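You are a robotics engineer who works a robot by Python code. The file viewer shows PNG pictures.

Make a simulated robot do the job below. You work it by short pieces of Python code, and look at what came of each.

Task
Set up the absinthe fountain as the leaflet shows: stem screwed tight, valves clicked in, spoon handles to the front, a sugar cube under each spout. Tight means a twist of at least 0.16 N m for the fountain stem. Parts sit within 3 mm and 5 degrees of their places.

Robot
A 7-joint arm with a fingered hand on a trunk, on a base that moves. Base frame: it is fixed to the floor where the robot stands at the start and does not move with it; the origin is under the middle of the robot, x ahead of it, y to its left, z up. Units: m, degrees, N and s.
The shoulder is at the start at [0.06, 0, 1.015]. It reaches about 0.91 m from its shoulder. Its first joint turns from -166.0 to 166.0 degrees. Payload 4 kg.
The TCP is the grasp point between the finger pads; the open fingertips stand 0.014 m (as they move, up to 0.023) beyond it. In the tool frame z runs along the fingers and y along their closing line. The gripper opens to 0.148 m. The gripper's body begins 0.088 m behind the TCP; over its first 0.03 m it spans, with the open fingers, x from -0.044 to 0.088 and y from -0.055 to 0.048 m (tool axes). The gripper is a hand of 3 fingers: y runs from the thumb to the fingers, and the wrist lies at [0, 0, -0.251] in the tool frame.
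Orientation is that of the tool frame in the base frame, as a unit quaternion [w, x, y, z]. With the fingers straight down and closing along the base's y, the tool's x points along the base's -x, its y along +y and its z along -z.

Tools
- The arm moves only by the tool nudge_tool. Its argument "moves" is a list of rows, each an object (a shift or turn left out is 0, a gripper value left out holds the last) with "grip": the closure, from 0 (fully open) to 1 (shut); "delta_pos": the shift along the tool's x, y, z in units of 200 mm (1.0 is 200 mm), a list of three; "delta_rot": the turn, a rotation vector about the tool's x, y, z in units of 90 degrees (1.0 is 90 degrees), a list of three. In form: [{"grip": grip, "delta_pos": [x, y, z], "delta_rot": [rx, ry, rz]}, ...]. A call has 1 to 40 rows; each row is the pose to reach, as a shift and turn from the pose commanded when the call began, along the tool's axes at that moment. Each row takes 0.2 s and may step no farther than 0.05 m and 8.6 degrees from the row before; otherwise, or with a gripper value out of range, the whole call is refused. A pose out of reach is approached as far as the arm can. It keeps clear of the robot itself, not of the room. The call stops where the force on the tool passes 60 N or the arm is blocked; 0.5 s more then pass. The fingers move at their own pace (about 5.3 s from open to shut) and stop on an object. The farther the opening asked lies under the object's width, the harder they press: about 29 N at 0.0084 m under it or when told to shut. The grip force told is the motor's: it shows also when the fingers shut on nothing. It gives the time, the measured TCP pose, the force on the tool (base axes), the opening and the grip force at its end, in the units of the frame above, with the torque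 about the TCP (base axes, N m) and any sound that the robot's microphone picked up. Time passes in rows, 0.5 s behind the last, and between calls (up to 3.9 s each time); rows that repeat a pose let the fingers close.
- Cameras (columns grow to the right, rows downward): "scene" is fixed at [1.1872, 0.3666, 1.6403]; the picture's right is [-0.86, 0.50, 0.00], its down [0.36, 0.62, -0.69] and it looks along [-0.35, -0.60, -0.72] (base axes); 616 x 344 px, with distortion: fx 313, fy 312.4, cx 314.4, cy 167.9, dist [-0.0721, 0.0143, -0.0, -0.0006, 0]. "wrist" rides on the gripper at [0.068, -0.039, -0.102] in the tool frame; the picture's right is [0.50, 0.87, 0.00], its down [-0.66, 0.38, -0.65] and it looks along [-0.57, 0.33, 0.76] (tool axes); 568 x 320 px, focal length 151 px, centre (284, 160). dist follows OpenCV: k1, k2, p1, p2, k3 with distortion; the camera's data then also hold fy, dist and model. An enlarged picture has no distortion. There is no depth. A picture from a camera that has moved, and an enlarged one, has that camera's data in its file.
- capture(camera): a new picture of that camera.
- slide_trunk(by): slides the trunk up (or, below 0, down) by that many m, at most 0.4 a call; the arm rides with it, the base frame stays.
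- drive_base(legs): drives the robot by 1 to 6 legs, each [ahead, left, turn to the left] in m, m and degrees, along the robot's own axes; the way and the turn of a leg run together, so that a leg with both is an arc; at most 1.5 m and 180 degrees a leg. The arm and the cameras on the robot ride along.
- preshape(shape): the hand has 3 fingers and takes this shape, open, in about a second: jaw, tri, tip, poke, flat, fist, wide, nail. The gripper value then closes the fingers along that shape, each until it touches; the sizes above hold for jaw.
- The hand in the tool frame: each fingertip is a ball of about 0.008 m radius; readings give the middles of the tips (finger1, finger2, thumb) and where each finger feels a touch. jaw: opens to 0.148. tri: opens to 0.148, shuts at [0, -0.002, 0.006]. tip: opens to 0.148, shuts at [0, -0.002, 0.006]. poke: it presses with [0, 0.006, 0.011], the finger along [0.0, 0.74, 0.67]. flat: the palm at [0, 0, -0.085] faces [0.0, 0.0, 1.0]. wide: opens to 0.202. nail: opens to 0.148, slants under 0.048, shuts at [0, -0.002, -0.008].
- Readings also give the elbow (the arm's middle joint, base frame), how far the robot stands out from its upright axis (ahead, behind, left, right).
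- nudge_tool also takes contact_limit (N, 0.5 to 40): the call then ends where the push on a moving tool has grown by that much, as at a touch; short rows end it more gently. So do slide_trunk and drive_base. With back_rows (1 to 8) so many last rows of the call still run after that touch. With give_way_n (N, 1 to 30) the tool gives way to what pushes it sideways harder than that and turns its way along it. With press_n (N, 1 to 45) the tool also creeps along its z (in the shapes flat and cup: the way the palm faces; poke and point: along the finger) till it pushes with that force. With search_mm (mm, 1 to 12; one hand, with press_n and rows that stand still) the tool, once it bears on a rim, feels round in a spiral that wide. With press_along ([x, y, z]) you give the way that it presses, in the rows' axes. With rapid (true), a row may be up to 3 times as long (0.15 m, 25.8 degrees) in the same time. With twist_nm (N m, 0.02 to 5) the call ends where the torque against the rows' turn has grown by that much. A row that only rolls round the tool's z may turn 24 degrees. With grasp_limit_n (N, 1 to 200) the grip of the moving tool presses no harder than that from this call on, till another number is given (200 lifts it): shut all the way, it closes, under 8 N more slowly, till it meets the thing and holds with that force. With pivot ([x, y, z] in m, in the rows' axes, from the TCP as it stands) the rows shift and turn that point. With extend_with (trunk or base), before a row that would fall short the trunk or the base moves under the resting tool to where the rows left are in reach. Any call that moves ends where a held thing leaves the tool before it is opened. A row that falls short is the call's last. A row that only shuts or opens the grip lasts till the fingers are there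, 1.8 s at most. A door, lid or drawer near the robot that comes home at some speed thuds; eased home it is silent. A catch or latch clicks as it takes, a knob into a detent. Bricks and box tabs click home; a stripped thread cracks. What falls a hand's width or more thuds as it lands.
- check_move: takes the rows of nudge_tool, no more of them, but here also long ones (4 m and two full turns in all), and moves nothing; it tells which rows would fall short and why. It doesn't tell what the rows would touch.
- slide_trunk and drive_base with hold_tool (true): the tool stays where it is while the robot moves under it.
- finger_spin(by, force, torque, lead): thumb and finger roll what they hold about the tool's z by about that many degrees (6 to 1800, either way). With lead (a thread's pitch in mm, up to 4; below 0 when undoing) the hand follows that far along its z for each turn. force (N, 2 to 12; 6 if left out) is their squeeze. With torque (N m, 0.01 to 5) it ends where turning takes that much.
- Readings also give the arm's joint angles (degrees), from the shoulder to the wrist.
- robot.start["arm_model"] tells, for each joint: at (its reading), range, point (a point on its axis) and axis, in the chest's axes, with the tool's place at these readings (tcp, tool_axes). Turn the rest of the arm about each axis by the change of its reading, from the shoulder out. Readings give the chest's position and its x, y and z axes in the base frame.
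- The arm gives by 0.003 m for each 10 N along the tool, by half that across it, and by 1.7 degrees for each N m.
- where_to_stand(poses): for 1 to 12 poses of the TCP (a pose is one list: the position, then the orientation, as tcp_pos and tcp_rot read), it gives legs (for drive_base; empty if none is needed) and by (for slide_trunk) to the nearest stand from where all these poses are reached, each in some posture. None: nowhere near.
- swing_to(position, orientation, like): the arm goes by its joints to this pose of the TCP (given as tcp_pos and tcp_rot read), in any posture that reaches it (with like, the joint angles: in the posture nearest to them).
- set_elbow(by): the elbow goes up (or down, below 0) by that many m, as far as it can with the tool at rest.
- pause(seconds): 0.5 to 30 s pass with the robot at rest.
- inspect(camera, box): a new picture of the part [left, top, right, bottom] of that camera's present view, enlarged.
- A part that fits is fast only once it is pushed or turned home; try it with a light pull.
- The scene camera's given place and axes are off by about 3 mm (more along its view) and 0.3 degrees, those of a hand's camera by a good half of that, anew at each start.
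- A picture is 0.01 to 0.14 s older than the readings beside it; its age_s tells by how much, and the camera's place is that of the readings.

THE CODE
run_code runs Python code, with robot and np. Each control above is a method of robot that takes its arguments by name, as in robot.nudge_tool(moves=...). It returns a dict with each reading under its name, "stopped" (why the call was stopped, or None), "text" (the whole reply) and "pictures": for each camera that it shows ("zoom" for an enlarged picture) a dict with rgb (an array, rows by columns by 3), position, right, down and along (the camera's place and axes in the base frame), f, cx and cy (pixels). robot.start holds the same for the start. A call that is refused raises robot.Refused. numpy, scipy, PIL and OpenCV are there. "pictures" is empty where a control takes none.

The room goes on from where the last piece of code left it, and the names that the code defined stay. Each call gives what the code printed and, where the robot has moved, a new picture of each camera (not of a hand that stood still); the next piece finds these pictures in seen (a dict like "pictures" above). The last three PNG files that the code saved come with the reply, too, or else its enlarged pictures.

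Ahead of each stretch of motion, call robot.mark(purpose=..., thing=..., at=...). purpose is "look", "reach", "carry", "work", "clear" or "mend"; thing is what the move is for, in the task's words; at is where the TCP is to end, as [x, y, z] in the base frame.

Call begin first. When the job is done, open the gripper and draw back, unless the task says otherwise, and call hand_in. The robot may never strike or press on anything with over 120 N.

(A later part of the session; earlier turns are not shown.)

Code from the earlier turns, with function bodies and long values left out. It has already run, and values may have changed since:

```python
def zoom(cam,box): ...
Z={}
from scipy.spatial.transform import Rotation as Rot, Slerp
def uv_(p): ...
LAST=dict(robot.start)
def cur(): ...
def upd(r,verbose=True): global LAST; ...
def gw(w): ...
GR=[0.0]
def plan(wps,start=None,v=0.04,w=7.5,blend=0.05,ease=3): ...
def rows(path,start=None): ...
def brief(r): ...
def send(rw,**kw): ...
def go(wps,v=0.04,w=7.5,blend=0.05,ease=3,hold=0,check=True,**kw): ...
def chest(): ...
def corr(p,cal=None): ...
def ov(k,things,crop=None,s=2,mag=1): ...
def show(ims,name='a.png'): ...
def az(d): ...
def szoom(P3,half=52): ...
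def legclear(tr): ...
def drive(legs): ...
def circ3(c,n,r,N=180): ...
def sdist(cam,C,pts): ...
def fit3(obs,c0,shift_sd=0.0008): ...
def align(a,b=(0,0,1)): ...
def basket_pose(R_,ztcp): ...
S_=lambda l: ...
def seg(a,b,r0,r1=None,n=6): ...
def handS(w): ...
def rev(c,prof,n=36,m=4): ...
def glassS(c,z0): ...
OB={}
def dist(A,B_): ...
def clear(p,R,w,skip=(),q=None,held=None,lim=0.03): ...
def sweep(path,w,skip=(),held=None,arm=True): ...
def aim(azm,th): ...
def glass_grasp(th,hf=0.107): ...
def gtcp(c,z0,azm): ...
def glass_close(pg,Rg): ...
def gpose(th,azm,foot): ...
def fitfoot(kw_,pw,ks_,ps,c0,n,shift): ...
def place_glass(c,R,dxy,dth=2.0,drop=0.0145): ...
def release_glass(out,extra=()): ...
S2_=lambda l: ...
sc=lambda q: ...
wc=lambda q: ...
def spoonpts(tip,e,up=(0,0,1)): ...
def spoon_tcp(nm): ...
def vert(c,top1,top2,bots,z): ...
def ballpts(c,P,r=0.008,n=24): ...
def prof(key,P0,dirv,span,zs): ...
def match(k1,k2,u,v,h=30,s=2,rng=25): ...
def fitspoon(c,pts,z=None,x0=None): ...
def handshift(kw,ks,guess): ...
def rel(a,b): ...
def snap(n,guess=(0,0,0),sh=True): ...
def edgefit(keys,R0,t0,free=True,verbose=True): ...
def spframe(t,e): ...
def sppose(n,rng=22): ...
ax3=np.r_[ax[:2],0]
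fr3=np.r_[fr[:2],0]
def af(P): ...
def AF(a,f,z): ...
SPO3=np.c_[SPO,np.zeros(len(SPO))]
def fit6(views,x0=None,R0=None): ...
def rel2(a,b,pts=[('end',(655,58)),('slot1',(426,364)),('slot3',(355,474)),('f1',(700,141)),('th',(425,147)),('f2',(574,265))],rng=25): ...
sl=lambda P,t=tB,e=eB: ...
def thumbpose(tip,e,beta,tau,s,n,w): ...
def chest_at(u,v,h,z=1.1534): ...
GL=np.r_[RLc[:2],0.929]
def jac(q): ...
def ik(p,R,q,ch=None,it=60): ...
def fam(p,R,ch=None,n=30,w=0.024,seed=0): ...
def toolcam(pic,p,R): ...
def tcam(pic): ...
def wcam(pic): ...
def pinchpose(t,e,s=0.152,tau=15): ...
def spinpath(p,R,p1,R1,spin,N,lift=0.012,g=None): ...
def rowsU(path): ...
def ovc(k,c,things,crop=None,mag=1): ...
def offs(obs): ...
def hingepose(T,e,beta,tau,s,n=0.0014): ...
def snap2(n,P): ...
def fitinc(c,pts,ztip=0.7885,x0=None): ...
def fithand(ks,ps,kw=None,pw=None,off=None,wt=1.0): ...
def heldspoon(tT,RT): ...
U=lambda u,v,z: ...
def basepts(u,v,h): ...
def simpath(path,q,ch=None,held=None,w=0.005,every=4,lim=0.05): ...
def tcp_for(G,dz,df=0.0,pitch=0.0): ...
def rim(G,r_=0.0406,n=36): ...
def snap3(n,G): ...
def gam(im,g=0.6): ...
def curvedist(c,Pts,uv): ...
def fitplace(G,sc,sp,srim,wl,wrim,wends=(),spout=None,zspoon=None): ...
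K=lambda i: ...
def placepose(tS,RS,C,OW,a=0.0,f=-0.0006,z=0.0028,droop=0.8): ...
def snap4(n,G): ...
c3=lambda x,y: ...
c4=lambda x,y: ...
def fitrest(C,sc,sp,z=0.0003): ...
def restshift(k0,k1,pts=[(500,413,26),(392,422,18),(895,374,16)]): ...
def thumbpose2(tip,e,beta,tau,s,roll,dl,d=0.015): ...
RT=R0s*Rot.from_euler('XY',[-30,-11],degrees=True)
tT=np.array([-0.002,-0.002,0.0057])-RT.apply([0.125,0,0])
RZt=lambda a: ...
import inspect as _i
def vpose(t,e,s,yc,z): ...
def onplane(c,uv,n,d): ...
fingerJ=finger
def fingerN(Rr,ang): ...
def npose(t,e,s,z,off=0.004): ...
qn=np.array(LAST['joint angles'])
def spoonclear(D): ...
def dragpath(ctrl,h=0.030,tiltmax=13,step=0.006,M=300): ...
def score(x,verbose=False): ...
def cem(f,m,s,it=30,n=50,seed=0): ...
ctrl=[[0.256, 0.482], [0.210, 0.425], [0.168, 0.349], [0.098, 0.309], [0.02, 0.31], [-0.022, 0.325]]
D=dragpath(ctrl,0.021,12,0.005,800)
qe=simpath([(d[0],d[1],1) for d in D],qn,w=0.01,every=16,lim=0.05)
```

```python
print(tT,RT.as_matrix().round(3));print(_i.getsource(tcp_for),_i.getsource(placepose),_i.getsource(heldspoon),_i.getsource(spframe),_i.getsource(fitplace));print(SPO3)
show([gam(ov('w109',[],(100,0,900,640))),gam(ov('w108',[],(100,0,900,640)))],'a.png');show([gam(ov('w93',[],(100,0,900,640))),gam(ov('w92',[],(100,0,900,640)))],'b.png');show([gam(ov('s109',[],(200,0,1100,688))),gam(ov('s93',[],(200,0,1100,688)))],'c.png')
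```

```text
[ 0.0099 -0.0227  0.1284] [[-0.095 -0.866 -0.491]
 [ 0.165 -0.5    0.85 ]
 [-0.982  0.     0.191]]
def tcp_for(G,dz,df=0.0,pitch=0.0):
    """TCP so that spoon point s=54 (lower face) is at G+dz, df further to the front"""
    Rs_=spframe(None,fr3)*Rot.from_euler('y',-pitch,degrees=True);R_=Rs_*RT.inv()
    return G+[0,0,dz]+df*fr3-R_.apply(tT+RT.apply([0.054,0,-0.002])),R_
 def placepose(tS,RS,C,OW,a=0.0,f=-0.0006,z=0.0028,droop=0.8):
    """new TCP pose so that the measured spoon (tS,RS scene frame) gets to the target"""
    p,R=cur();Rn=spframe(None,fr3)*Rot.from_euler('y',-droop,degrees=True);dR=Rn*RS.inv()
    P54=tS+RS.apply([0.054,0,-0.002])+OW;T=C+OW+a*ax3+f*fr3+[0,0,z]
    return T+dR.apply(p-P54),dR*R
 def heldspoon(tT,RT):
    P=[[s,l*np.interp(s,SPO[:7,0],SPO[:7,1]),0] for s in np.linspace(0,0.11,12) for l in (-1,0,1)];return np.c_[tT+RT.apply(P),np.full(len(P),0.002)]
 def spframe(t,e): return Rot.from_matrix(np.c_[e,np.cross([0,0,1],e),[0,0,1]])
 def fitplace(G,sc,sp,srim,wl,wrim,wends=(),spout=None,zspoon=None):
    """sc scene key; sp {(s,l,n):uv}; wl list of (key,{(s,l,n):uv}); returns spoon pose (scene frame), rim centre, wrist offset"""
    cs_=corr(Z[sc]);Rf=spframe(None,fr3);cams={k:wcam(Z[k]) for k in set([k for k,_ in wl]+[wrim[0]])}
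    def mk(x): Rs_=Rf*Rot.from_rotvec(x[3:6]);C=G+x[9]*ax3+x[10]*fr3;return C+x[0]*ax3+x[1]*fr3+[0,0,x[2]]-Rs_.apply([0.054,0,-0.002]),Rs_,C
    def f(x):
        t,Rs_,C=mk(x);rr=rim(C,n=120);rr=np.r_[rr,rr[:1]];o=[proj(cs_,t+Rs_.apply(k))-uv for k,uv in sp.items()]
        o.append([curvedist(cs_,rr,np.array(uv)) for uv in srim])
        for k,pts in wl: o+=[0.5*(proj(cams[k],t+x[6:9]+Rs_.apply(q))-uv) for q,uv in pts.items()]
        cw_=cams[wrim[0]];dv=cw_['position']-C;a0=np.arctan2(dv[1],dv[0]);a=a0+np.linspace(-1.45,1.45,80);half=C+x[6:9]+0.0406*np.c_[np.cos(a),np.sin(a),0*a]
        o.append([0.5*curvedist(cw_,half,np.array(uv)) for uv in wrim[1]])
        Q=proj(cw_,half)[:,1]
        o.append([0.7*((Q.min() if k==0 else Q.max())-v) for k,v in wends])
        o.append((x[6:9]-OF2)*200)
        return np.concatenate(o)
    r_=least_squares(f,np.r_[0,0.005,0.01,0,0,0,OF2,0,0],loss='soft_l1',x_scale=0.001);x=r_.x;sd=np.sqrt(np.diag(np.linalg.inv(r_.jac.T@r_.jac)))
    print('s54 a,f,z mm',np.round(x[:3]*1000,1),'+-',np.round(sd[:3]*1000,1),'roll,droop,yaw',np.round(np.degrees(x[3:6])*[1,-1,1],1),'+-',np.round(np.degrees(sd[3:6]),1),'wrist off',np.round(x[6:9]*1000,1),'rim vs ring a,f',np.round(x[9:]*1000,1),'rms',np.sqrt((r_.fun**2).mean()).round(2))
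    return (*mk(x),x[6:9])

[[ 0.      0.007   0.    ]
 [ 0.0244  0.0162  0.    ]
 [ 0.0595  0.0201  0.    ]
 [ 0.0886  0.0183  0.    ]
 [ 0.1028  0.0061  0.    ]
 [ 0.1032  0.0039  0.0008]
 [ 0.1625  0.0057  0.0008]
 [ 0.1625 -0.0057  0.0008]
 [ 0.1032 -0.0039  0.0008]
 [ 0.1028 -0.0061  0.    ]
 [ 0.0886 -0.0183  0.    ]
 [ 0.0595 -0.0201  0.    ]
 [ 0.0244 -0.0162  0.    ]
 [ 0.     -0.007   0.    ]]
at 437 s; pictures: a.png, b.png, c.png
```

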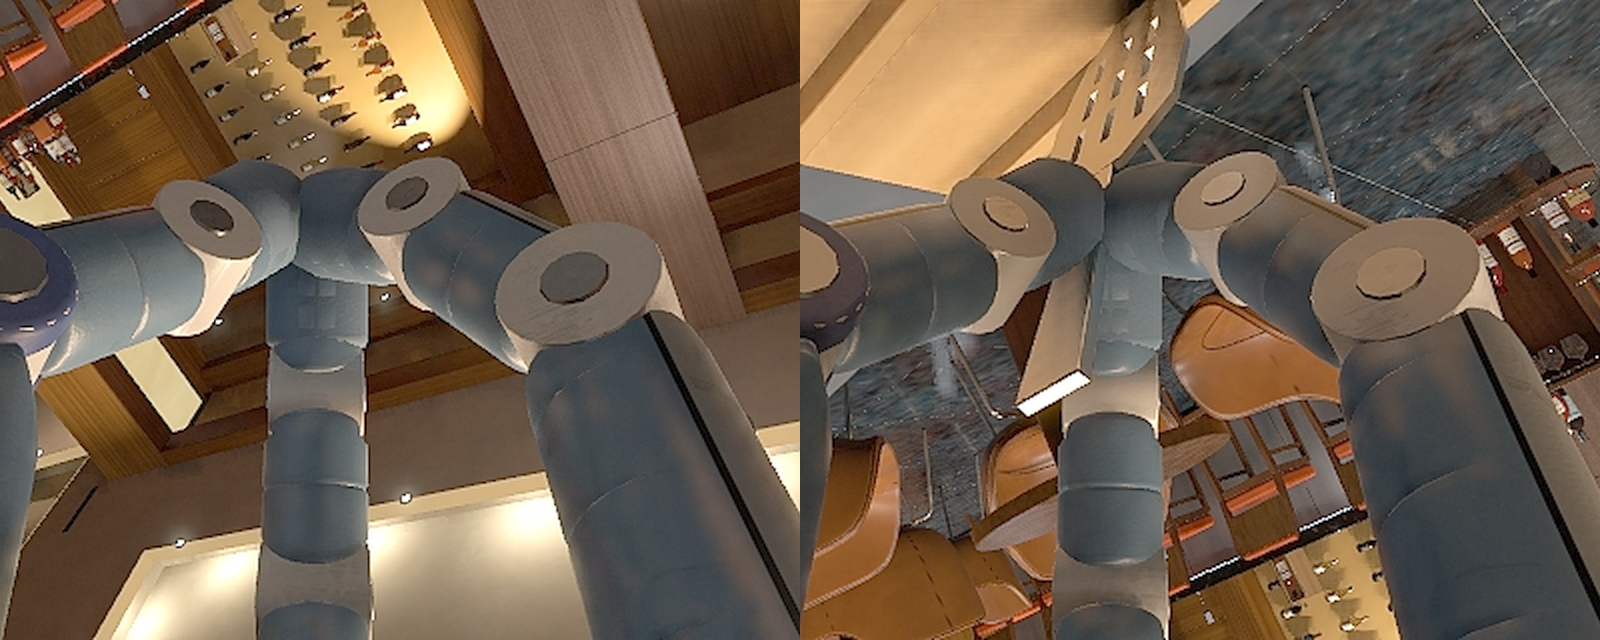

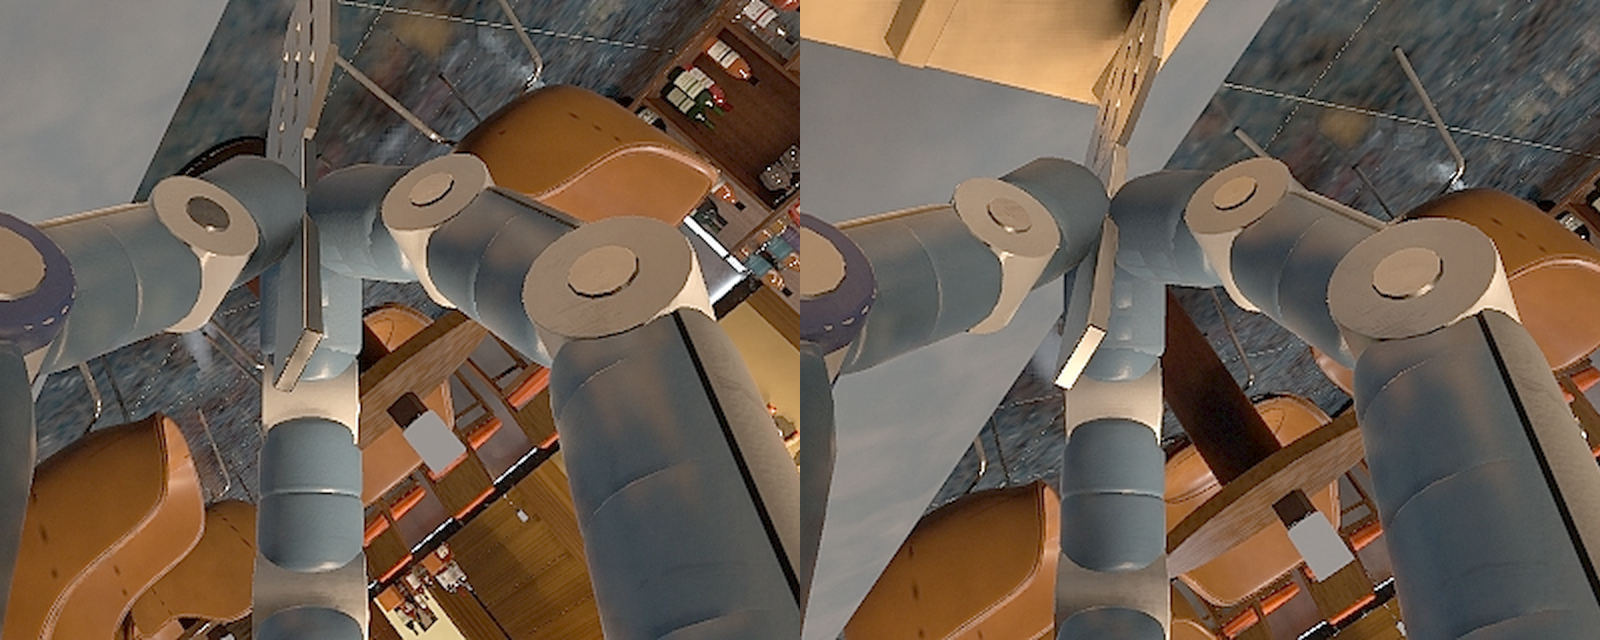

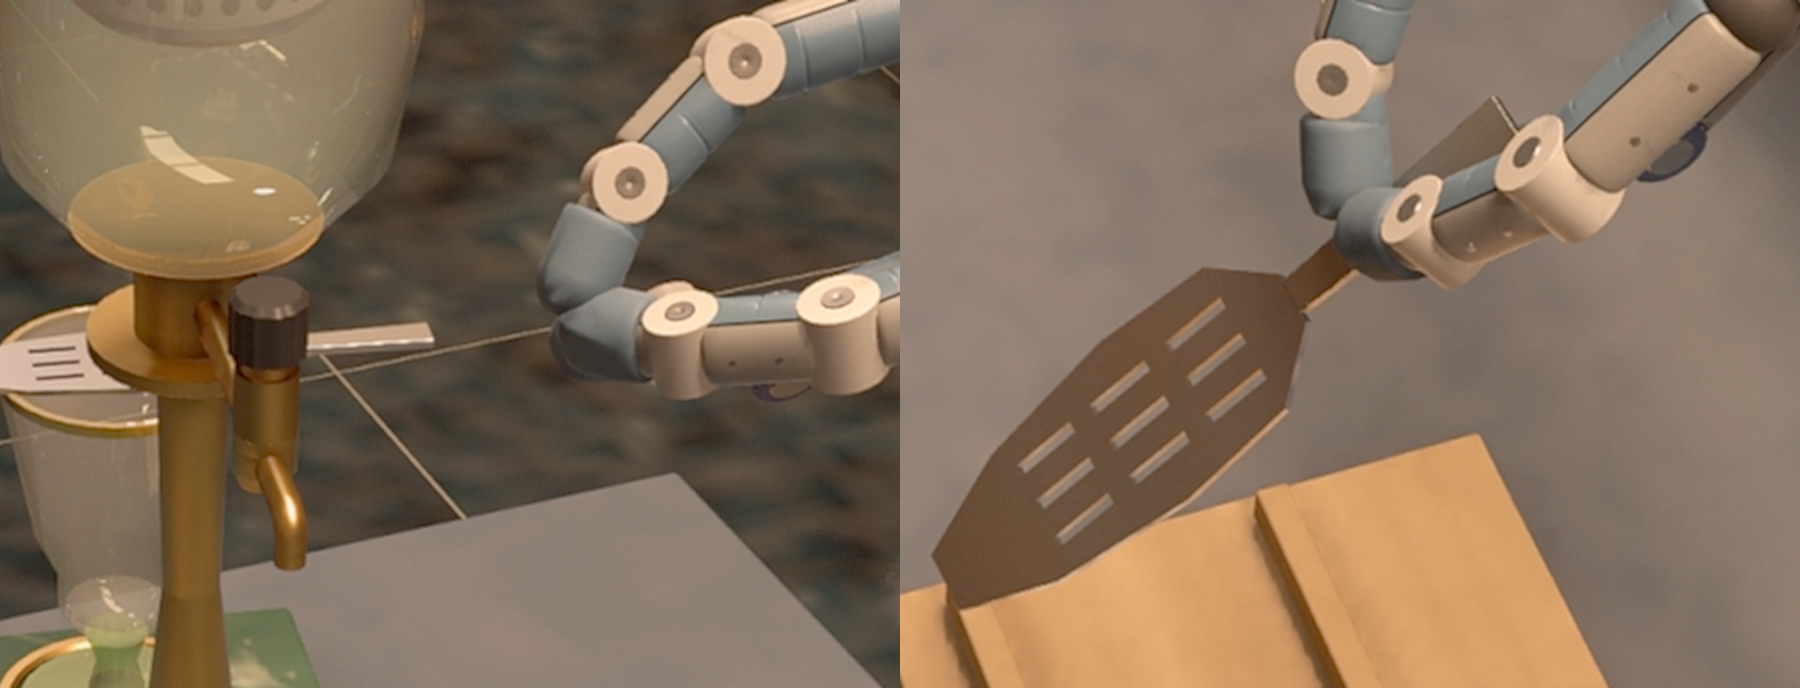

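```python
finger=fingerJ
cT=np.array([0.866,-0.5,0]);uT=np.array([0.5,0.866,0]);zT=np.array([0,0,1.])
def penpose(t,e,s=0.124,lat=0.0045,pitch=0.0,dz=0.0):
    """t: tip (top face), e toward the handle; hand level, thumb under, f1 over"""
    fw=-e;lf=np.cross([0,0,1],fw);M=np.c_[lf,[0,0,1],fw]@np.linalg.inv(np.c_[cT,uT,zT]);Rp=Rot.from_rotvec(-lf*np.radians(pitch))*Rot.from_matrix(M)
    return t+s*e+[0,0,dz-0.0006]-Rp.apply(lat*cT+0.006*zT),Rp
pE,RE,TE,eE,_=D[-1];TE=TE.copy();TE[2]=0.7826
pG,RGp=penpose(TE,eE);print(uv_(pG),RGp.apply(zT))
q=qe
path=plan([(pE+[0,0,0.03],RE,None),(pG+0.065*eE+[0,0,0.02],RGp,None),(pG+0.045*eE,RGp,None),(pG,RGp,None)],start=(pE,RE),v=0.01,blend=0.02);q=simpath(path,q,w=0.03,lim=0.05,every=2);qg=q
pP,RP=penpose(GL-0.0546*fr3+[0,0,0.002],fr3,pitch=6)
pU,RU=penpose(TE+[0,0,0.12],eE,pitch=6)
path2=plan([(pU,RU,None),(pP+0.10*fr3-0.04*ax3+[0,0,0.02],RP,None),(pP+[0,0,0.012],RP,None),(pP,RP,None)],start=(pG,RGp),v=0.015,blend=0.05);q=simpath(path2,q,w=0.005,lim=0.05,every=3)
print(robot.check_move(moves=rows([(pE,RE,1)]+path[::2]+path2[::3]+path2[-1:]))['text'])
```

```text
[-0.0276  0.3194] [ 0.9987  0.05   -0.    ]
0 [104.  57.   5.  95.  -8.  28. -51.] 0.0
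2 [105.  55.   5.  96.  -8.  30. -51.] 0.1
4 [114.  55.  12.  95.  -6.  31. -59.] 0.0
6 [130.  61.  24.  91.  -1.  36. -73.] 0.1
8 [142.  70.  32.  83.   3.  46. -85.] 0.0
10 [148.  81.  37.  71.   6.  60. -93.] 0.0
12 [148.  93.  41.  54.   9.  77. -98.] 0.1
14 [139. 111.  46.  17.  14. 104. -98.] 0.1
15 [140. 114.  48.  17.  16. 108. -99.] 20.7
16 [141. 114.  49.  17.  16. 108. -99.] 33.0
17 [ 141.  114.   48.   17.   16.  108. -100.] 37.2
18 [ 140.  114.   48.   17.   17.  108. -100.] 41.3
19 [ 139.  114.   47.   17.   18.  107. -100.] 43.3
20 [ 138.  115.   47.   17.   19.  107. -101.] 44.3
21 [ 137.  115.   46.   17.   21.  106. -101.] 45.0
22 [ 136.  115.   46.   17.   22.  106. -101.] 46.2
23 [ 135.  116.   45.   17.   23.  105. -101.] 47.2
24 [ 135.  116.   44.   17.   24.  105. -101.] 47.6
{}
0 [ 135.  116.   43.   17.   25.  106. -101.] 44.3
1 [ 135.  116.   44.   17.   26.  106. -100.] 35.2
2 [133. 117.  45.  13.  27. 109. -98.] 1.0
3 [ 138.  112.   44.   26.   26.  104. -100.] 0.0
6 [ 144.  104.   44.   42.   27.   98. -100.] 0.0
9 [ 147.   99.   45.   55.   29.   91. -101.] 0.0
12 [ 152.   94.   47.   71.   32.   78. -106.] 0.0
15 [ 154.   93.   49.   84.   36.   64. -111.] 0.0
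18 [ 156.   94.   53.   94.   41.   51. -118.] 0.0
21 [ 157.   98.   58.  102.   46.   39. -126.] 0.0
24 [ 154.  102.   61.  103.   48.   33. -130.] 0.0
27 [ 151.  106.   64.  103.   50.   28. -134.] 0.2
30 [ 148.  109.   65.  101.   50.   26. -136.] 0.1
{'cam-leaflet': (14.1, 28), 'f1-gL': (24.0, 30), 'f2-gL': (22.6, 30), 'th-gL': (19.9, 29), 'body-leaflet': (46.2, 29)}
would fall short: row 10, 11, 12, 13, 14, 15 (row 10: the arm is stretched; short by 0.007 m and 9.0 degrees; another posture of the arm reaches the last pose; with extend_with the robot looks for a place from which the rows are in reach)
fingertips at the last pose, as now bent (base frame): [[0.549, -0.477, 0.937], [0.545, -0.497, 0.93], [0.553, -0.478, 0.923]]
at 437 s; pictures: scene, wrist
```

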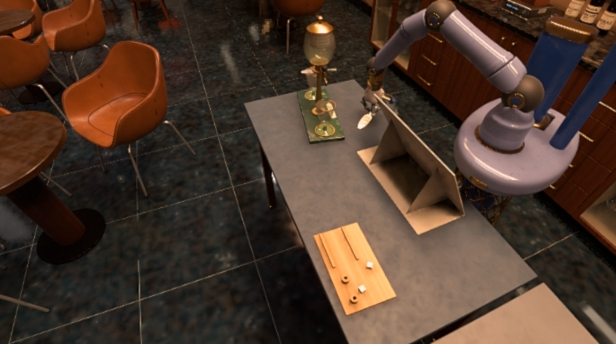

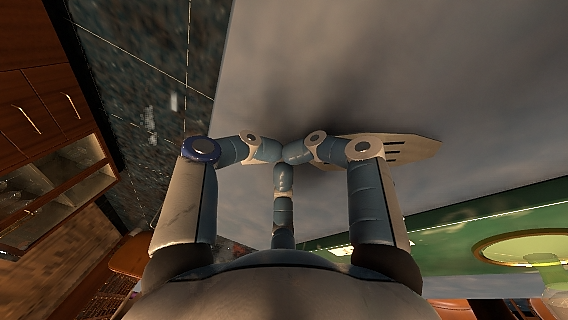

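```python
ctrl2=ctrl[:4]+[[0.02,0.318],[-0.022,0.345]]
D2=dragpath(ctrl2,0.021,12,0.005,800);i0=int(np.argmin([np.linalg.norm(d[0]-cur()[0]) for d in D2]));print(i0,len(D2),D2[i0][0]-cur()[0],uv_(D2[-1][2]),az(D2[-1][3]))
pE,RE,TE,eE,_=D2[-1];TE=TE.copy();TE[2]=0.7826;pG,RGp=penpose(TE,eE);pU,RU=penpose(TE+[0,0,0.12],eE,pitch=6)
for dzt in (0.14,0.2):
    cp,cR=chest();ch=(cp-[0,0,dzt],cR);q=qe
    for f in np.linspace(0,1,6): q,_=ik(pE+[0,0,0.03],RE,q,(cp-[0,0,dzt*f],cR))
    path=plan([(pG+0.065*eE+[0,0,0.02],RGp,None),(pG+0.045*eE,RGp,None),(pG,RGp,None)],start=(pE+[0,0,0.03],RE),v=0.01,blend=0.02);q=simpath(path,q,ch,w=0.03,lim=0.08,every=4)
    path2=plan([(pU,RU,None),(pP+0.10*fr3-0.04*ax3+[0,0,0.02],RP,None),(pP+[0,0,0.012],RP,None),(pP,RP,None)],start=(pG,RGp),v=0.015,blend=0.05);q=simpath(path2,q,ch,w=0.005,lim=0.08,every=6)
```

```text
62 84 [-0.0007  0.0071  0.0009] [0.1011 0.3546] 176.64501961713074
0 [107.  34.   7. 103.  -2.  43. -50.] 0.0
4 [136.  41.  24. 101.  18.  47. -81.] 0.0
8 [152.  60.  32.  89.  28.  64. -99.] 0.0
12 [ 156.   83.   37.   70.   32.   87. -104.] 0.0
16 [ 155.   87.   37.   68.   33.   87. -106.] 0.1
20 [ 154.   86.   38.   73.   34.   82. -107.] 0.1
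21 [ 153.   86.   38.   74.   34.   81. -108.] 0.0
{}
0 [ 154.   85.   39.   74.   35.   81. -107.] 0.0
6 [ 157.   78.   43.   82.   39.   82. -104.] 0.0
12 [ 159.   72.   49.   96.   47.   69. -108.] 0.0
18 [ 158.   72.   58.  110.   62.   49. -121.] 0.0
24 [ 152.   78.   66.  115.   76.   34. -137.] 0.0
29 [ 147.   85.   68.  114.   83.   29. -147.] 0.1
{'cam-leaflet': (14.1, 27), 'body-leaflet': (46.2, 28), 'f1-gL': (24.0, 29), 'f2-gL': (22.6, 29), 'th-gL': (19.9, 28)}
0 [107.  28.   7. 100.  -1.  52. -50.] 0.0
4 [132.  34.  18.  99.  23.  55. -81.] 0.0
8 [ 148.   50.   26.   90.   36.   71. -100.] 0.0
12 [ 154.   72.   31.   76.   42.   90. -106.] 0.0
16 [ 153.   76.   31.   76.   43.   89. -108.] 0.1
20 [ 151.   75.   33.   80.   44.   85. -109.] 0.1
21 [ 151.   74.   33.   81.   44.   84. -110.] 0.0
{}
0 [ 151.   74.   33.   81.   44.   84. -109.] 0.0
6 [ 154.   66.   37.   86.   49.   87. -105.] 0.0
12 [ 155.   59.   43.   99.   59.   76. -109.] 0.0
18 [ 153.   54.   50.  112.   75.   60. -121.] 0.0
24 [ 146.   56.   56.  117.   91.   50. -134.] 0.0
29 [ 139.   60.   57.  116.   98.   47. -142.] 0.1
{'cam-leaflet': (14.1, 27), 'body-leaflet': (46.2, 28), 'f1-gL': (24.0, 29), 'f2-gL': (22.6, 29), 'th-gL': (19.9, 28)}
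at 437 s; pictures: none, as the robot has not moved
```

```python
n=len(D2)-63;path=[]
for k in range(n):
    f=min(1,(k+1)/10);a,b=D[63+k],D2[63+k]
    path.append((a[0]*(1-f)+b[0]*f-[0,0,0.0015*(k+1)/n],Slerp([0,1],Rot.concatenate([a[1],b[1]]))(f),1.0))
robot.mark(purpose='mend',thing='spoon',at=[float(x) for x in path[-1][0]])
r=send(rows(path))
Z['s122']=szoom(U(0.08,0.35,0.80),40);Z['w122']=zoom('wrist',[200,90,460,236])
show([gam(ov('s122',[D2[-1][2][None]]))],'a.png');show([gam(ov('w122',[D2[-1][2][None]]))],'b.png')
```

```text
{'time_s': 441.9, 'tcp_pos': [0.2859, -0.462, 0.7802], 'force': [0.1, 1.0, 0.3], 'torque': [0.02, 0.03, -0.02], 'grip_width': 0.006, 'grip_force': 3.0, 'joint angles': [103.0, 55.9, 3.0, 99.8, -4.9, 24.7, -46.5]} STOP: None
  z axis [ 0.0081  0.0017 -1.    ] yaw -128.2 chest z 1.1517
   fingertips: [[0.0072, 0.0035, -0.0101], [-0.0148, 0.0082, -0.0076], [0.0, -0.0092, -0.0079]]
   touch: [-, [-0.0127, 0.0021, -0.0008], [-0.0042, -0.0043, -0.0005]]
   joints allow a turn about the tool's z of: [270.0, -170.0]
at 442 s; pictures: scene, wrist, a.png, b.png
```

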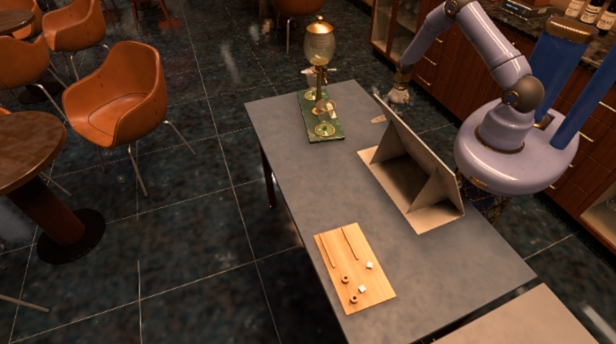

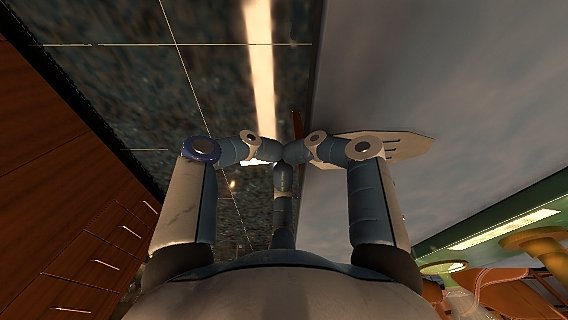

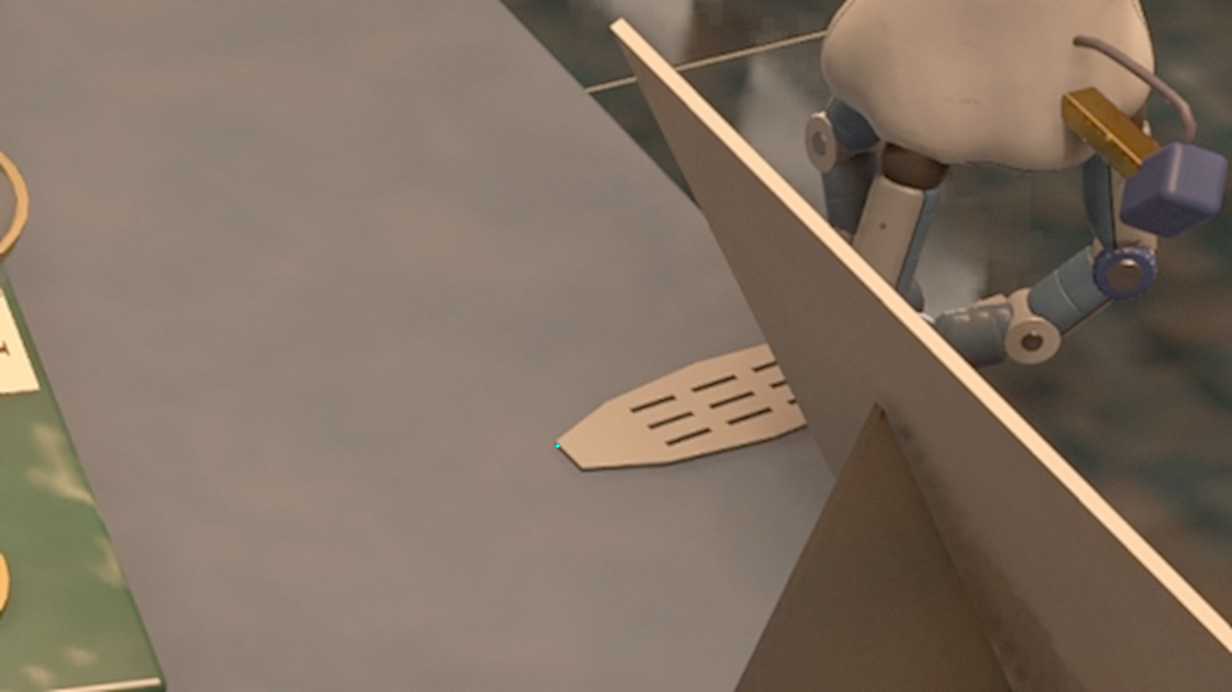

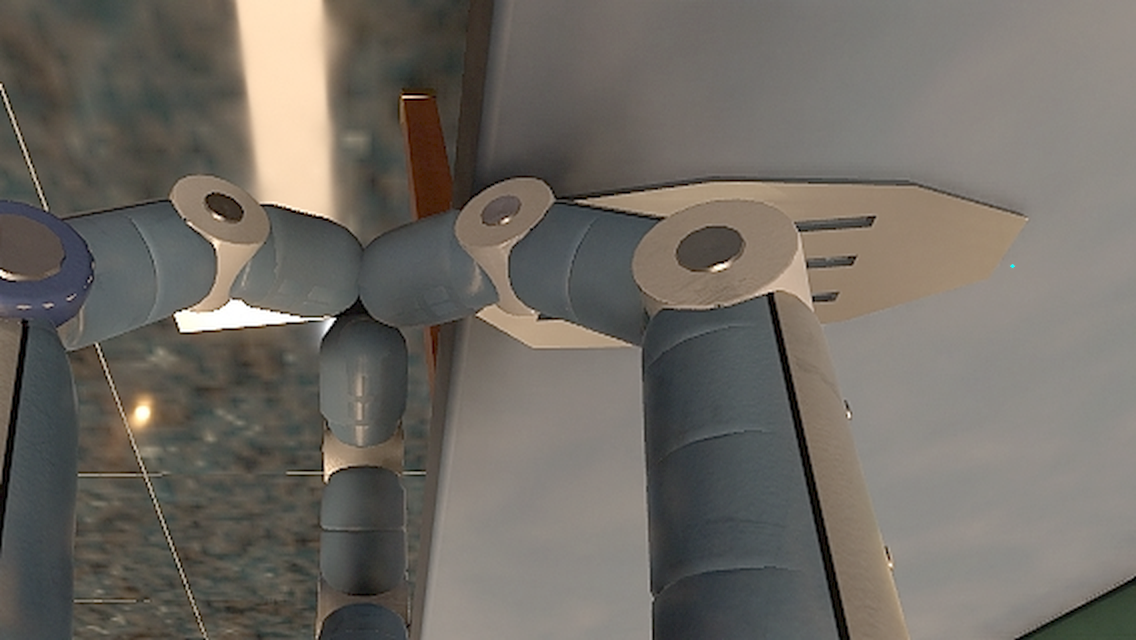

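```python
p,R=cur()
robot.mark(purpose='mend',thing='spoon',at=[float(x) for x in p+[0,0,0.035]])
r=send(rows([(p,R,gw(0.03))]*3+[(p+[0,0,z],R,gw(0.04)) for z in (0.003,0.008,0.016,0.024,0.031,0.035)]))
Z['s123']=szoom(U(0.04,0.35,0.79),36);Z['w123']=zoom('wrist',[210,75,430,199])
show([gam(ov('s123',[]))],'a.png');show([gam(ov('w123',[]))],'b.png')
```

```text
{'time_s': 445.0, 'tcp_pos': [0.2864, -0.4613, 0.8173], 'force': [0.2, -0.3, -0.6], 'torque': [0.0, -0.01, 0.0], 'grip_width': 0.0384, 'grip_force': 0.0, 'joint angles': [103.2, 50.8, 3.3, 101.7, -4.6, 27.8, -46.7]} STOP: None
  z axis [ 0.0081  0.0017 -1.    ] yaw -128.15 chest z 1.1517
   fingertips: [[0.0243, 0.0149, -0.0077], [-0.0244, 0.0146, -0.0085], [0.0005, -0.0278, -0.0078]]
   joints allow a turn about the tool's z of: [270.0, -170.0]
at 445 s; pictures: scene, wrist, a.png, b.png
```

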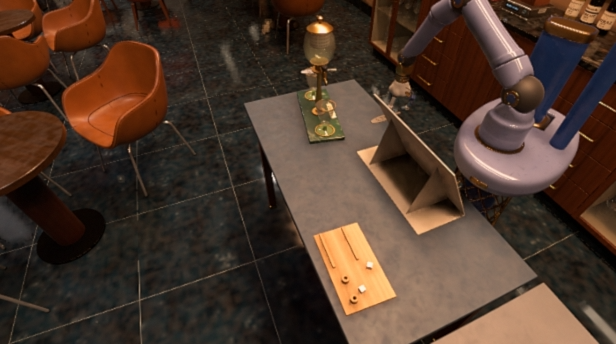

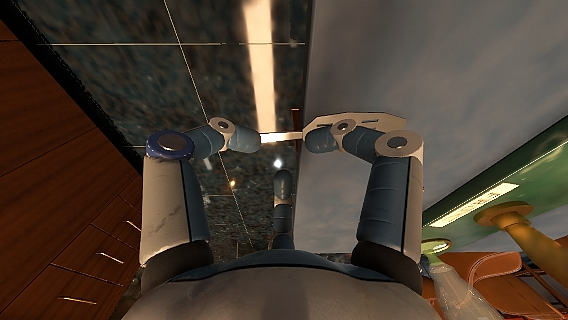

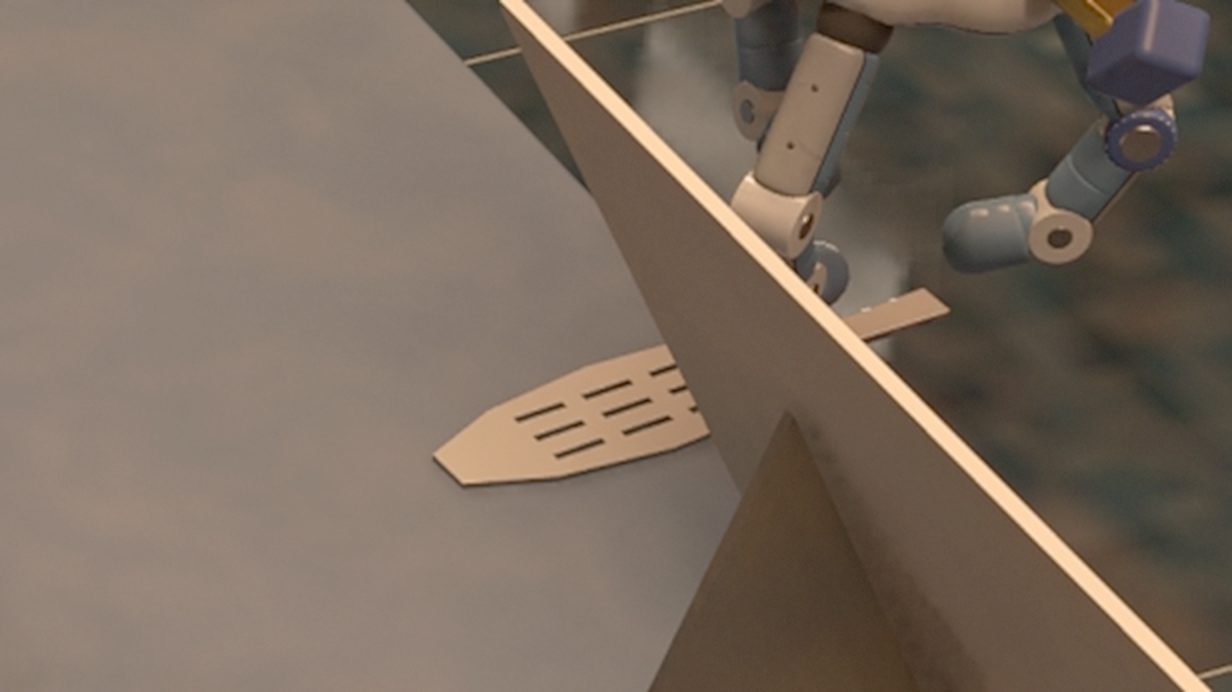

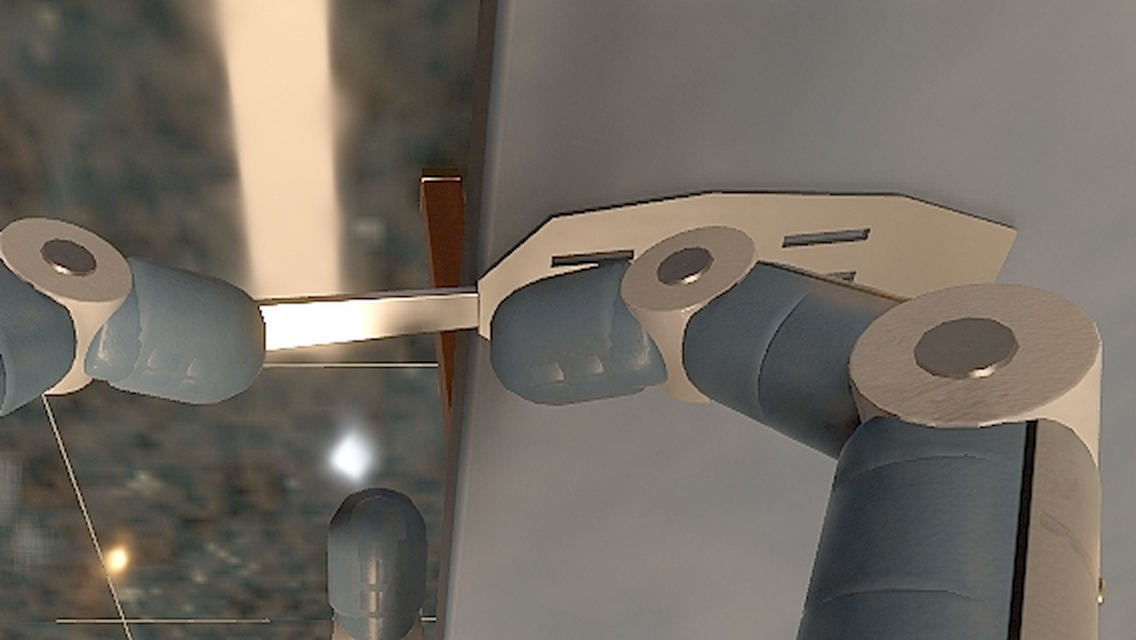

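```python
tF,eF=fitspoon(corr(Z['s123']),{0:(434,456),13:(462,483),1:(489,411),12:(556,477),6:(922,288),7:(949,309)},0.7826,[0.41,-0.47,np.radians(178),0.783]);print(tF,az(eF))
tW,eW=fitspoon(wcam(Z['w123']),{13:(1017,232),12:(899,196),11:(713,194),10:(553,218),9:(479,286),4:(479,335),8:(477,294),5:(477,327)},None,[0.41,-0.47,np.radians(178),0.783]);print(tW,az(eW),tW+0.124*eW-tF-0.124*eF)
pG,RGp=penpose(tF,eF)
robot.mark(purpose='reach',thing='spoon',at=[float(x) for x in pG])
r=robot.slide_trunk(by=-0.15,hold_tool=True);upd(r,False);brief(r)
if not r['stopped'] and r['tcp_pos'][2]>0.812:
    r=robot.preshape(shape='jaw');upd(r,False);GR[0]=0.0
    p,R=cur();sl=Slerp([0,1],Rot.concatenate([R,RGp]))
    r=go([(p+0.05*eF+[0,0,0.005],sl(0.3),gw(0.032)),(pG+0.075*eF+[0,0,0.002],RGp,None),(pG+0.045*eF,RGp,None)],v=0.01,w=5.5,blend=0.03,grasp_limit_n=7.5)
    Z['s124']=szoom(U(-0.02,0.35,0.79),36);Z['w124']=zoom('wrist',[204,80,364,170])
    show([gam(ov('s124',[]))],'a.png');show([gam(ov('w124',[spoonpts(tF,eF)]))],'b.png')
```

```text
rms px 1.29
[ 0.4079 -0.4717  0.7826] 177.71803014272862
rms px 1.12
[ 0.4084 -0.4747  0.7829] 177.48703208257345 [ 0.0005 -0.0025  0.0003]
{'time_s': 448.6, 'tcp_pos': [0.2852, -0.4613, 0.8166], 'force': [0.0, 0.1, -0.7], 'torque': [0.02, -0.01, 0.03], 'grip_width': 0.0384, 'grip_force': 0.0, 'joint angles': [105.2, 35.6, 5.9, 103.2, -4.6, 41.6, -46.6]} STOP: the arm was blocked (the scanner: something stands in the trunk's way); the commanded pose is now the measured one
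  z axis [ 0.0081  0.0017 -1.    ] yaw -128.15 chest z 1.0344
   fingertips: [[0.0243, 0.0149, -0.0077], [-0.0244, 0.0146, -0.0085], [0.0005, -0.0278, -0.0078]]
   stops so far: 1
   stopped: the arm was blocked (the scanner: something stands in the trunk's way); the commanded pose is now the measured one
at 449 s; pictures: scene, wrist
```

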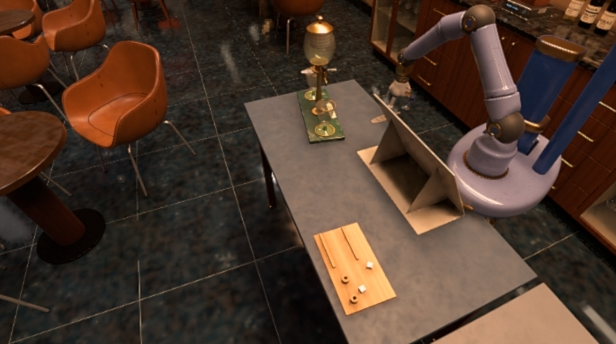

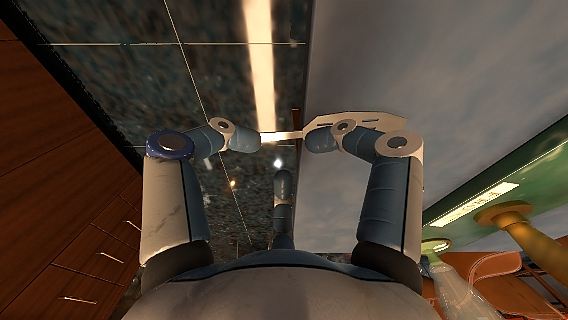

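```python
Z['s124']=szoom(U(0.04,0.35,0.79),36);Z['s124b']=szoom(U(0.12,0.85,0.93),52)
d=np.abs(Z['s124']['rgb'].astype(int)-Z['s123']['rgb'].astype(int)).clip(0,80).astype(np.uint8)*3
show([Z['s124']['rgb'],d],'a.png');show([gam(ov('s124b',[OB['leaflet'][np.array([uv_(x[:3])[1] for x in OB['leaflet']])>0.925,:3]]))],'b.png')
p,R=cur();sl=Slerp([0,1],Rot.concatenate([R,RGp]));q=np.array(LAST['joint angles'])
pU,RU=penpose(tF+[0,0,0.12],eF,pitch=6)
path=plan([(p+0.04*eF+[0,0,0.005],sl(0.3),gw(0.032)),(pG+0.065*eF+[0,0,0.002],RGp,None),(pG+0.04*eF,RGp,None),(pG,RGp,None)],v=0.01,w=5.5,blend=0.03);q=simpath(path,q,w=0.03,lim=0.08,every=4)
path2=plan([(pU,RU,None),(pP+0.10*fr3-0.04*ax3+[0,0,0.02],RP,None),(pP+[0,0,0.012],RP,None),(pP,RP,None)],start=(pG,RGp),v=0.015,blend=0.05);q=simpath(path2,q,w=0.005,lim=0.08,every=6)
print(robot.check_move(moves=rows(path[::2]+path[-1:]+path2[::3]+path2[-1:]))['text'])
```

```text
0 [108.  36.   7. 104.  -3.  41. -49.] 0.0
4 [132.  40.  21. 102.  12.  44. -75.] 0.0
8 [148.  53.  30.  95.  21.  55. -93.] 0.0
12 [ 155.   71.   34.   81.   25.   70. -102.] 0.0
16 [ 156.   89.   38.   64.   29.   89. -104.] 0.0
20 [ 154.   91.   39.   66.   30.   87. -106.] 0.1
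24 [ 153.   90.   40.   70.   31.   82. -107.] 0.0
{}
0 [ 154.   90.   40.   71.   31.   82. -107.] 0.0
6 [ 157.   82.   44.   79.   35.   82. -104.] 0.0
12 [ 159.   76.   49.   93.   42.   70. -107.] 0.0
18 [ 159.   76.   57.  108.   55.   49. -118.] 0.0
24 [ 155.   84.   66.  114.   68.   32. -133.] 0.0
30 [ 148.   93.   70.  112.   74.   23. -145.] 0.1
{'cam-leaflet': (14.1, 28), 'body-leaflet': (46.2, 29), 'th-gL': (19.9, 29), 'f1-gL': (24.0, 30), 'f2-gL': (22.6, 30)}
every row is in reach
fingertips at the last pose, as now bent (base frame): [[0.554, -0.469, 0.952], [0.542, -0.509, 0.928], [0.559, -0.47, 0.904]]
at 449 s; pictures: scene, wrist, a.png, b.png
```

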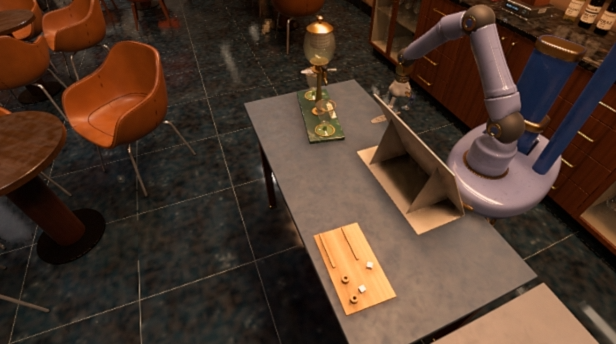

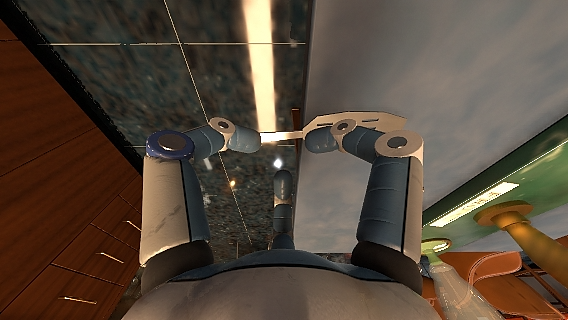

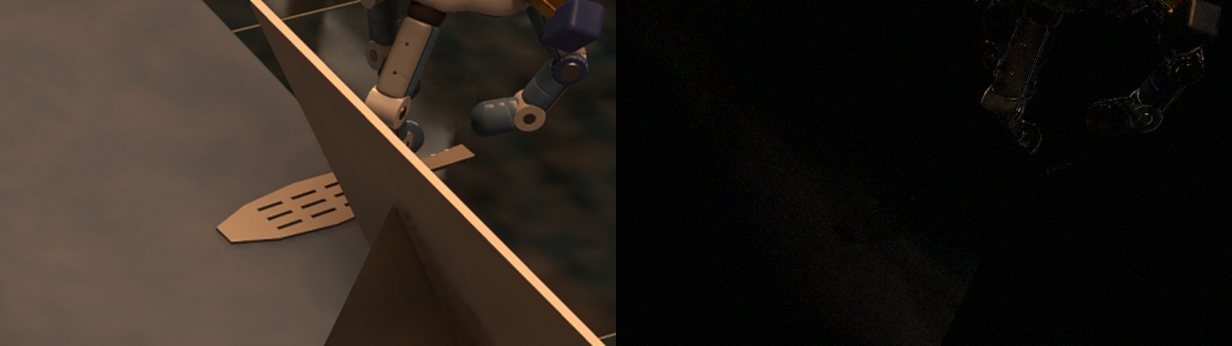

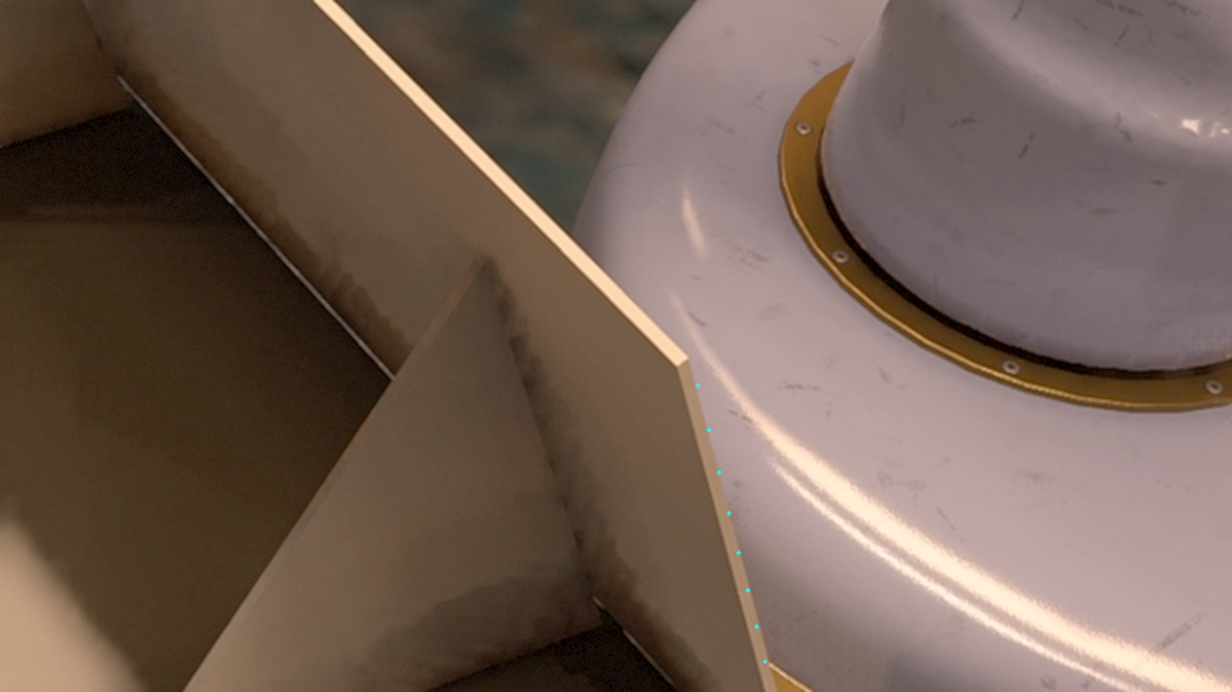

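```python
r=robot.preshape(shape='jaw');upd(r,False);GR[0]=0.0
p,R=cur();sl=Slerp([0,1],Rot.concatenate([R,RGp]))
r=go([(p+0.045*eF+[0,0,0.005],sl(0.3),gw(0.032)),(pG+0.068*eF+[0,0,0.002],RGp,None),(pG+0.048*eF,RGp,None)],v=0.01,w=5,blend=0.03,grasp_limit_n=7.5)
Z['s124']=szoom(U(-0.02,0.35,0.79),36);Z['w124']=zoom('wrist',[204,80,364,170])
show([gam(ov('s124',[]))],'a.png');show([gam(ov('w124',[spoonpts(tF,eF)]))],'b.png')
```

```text
{'time_s': 455.0, 'tcp_pos': [0.2306, -0.4694, 0.782], 'force': [0.3, -0.3, -0.6], 'torque': [-0.04, -0.01, -0.01], 'grip_width': 0.0317, 'grip_force': 0.1, 'joint angles': [142.8, 85.4, 15.3, 62.3, 51.0, 98.6, -115.2]} STOP: None
  z axis [ 0.9993 -0.0379  0.0023] yaw -92.1 chest z 1.0348
   fingertips: [[0.0205, 0.012, 0.0061], [-0.0206, 0.0123, 0.0061], [0.0002, -0.0247, 0.0064]]
   joints allow a turn about the tool's z of: [290.0, -20.0]
   stops so far: 1
at 455 s; pictures: scene, wrist, a.png, b.png
```

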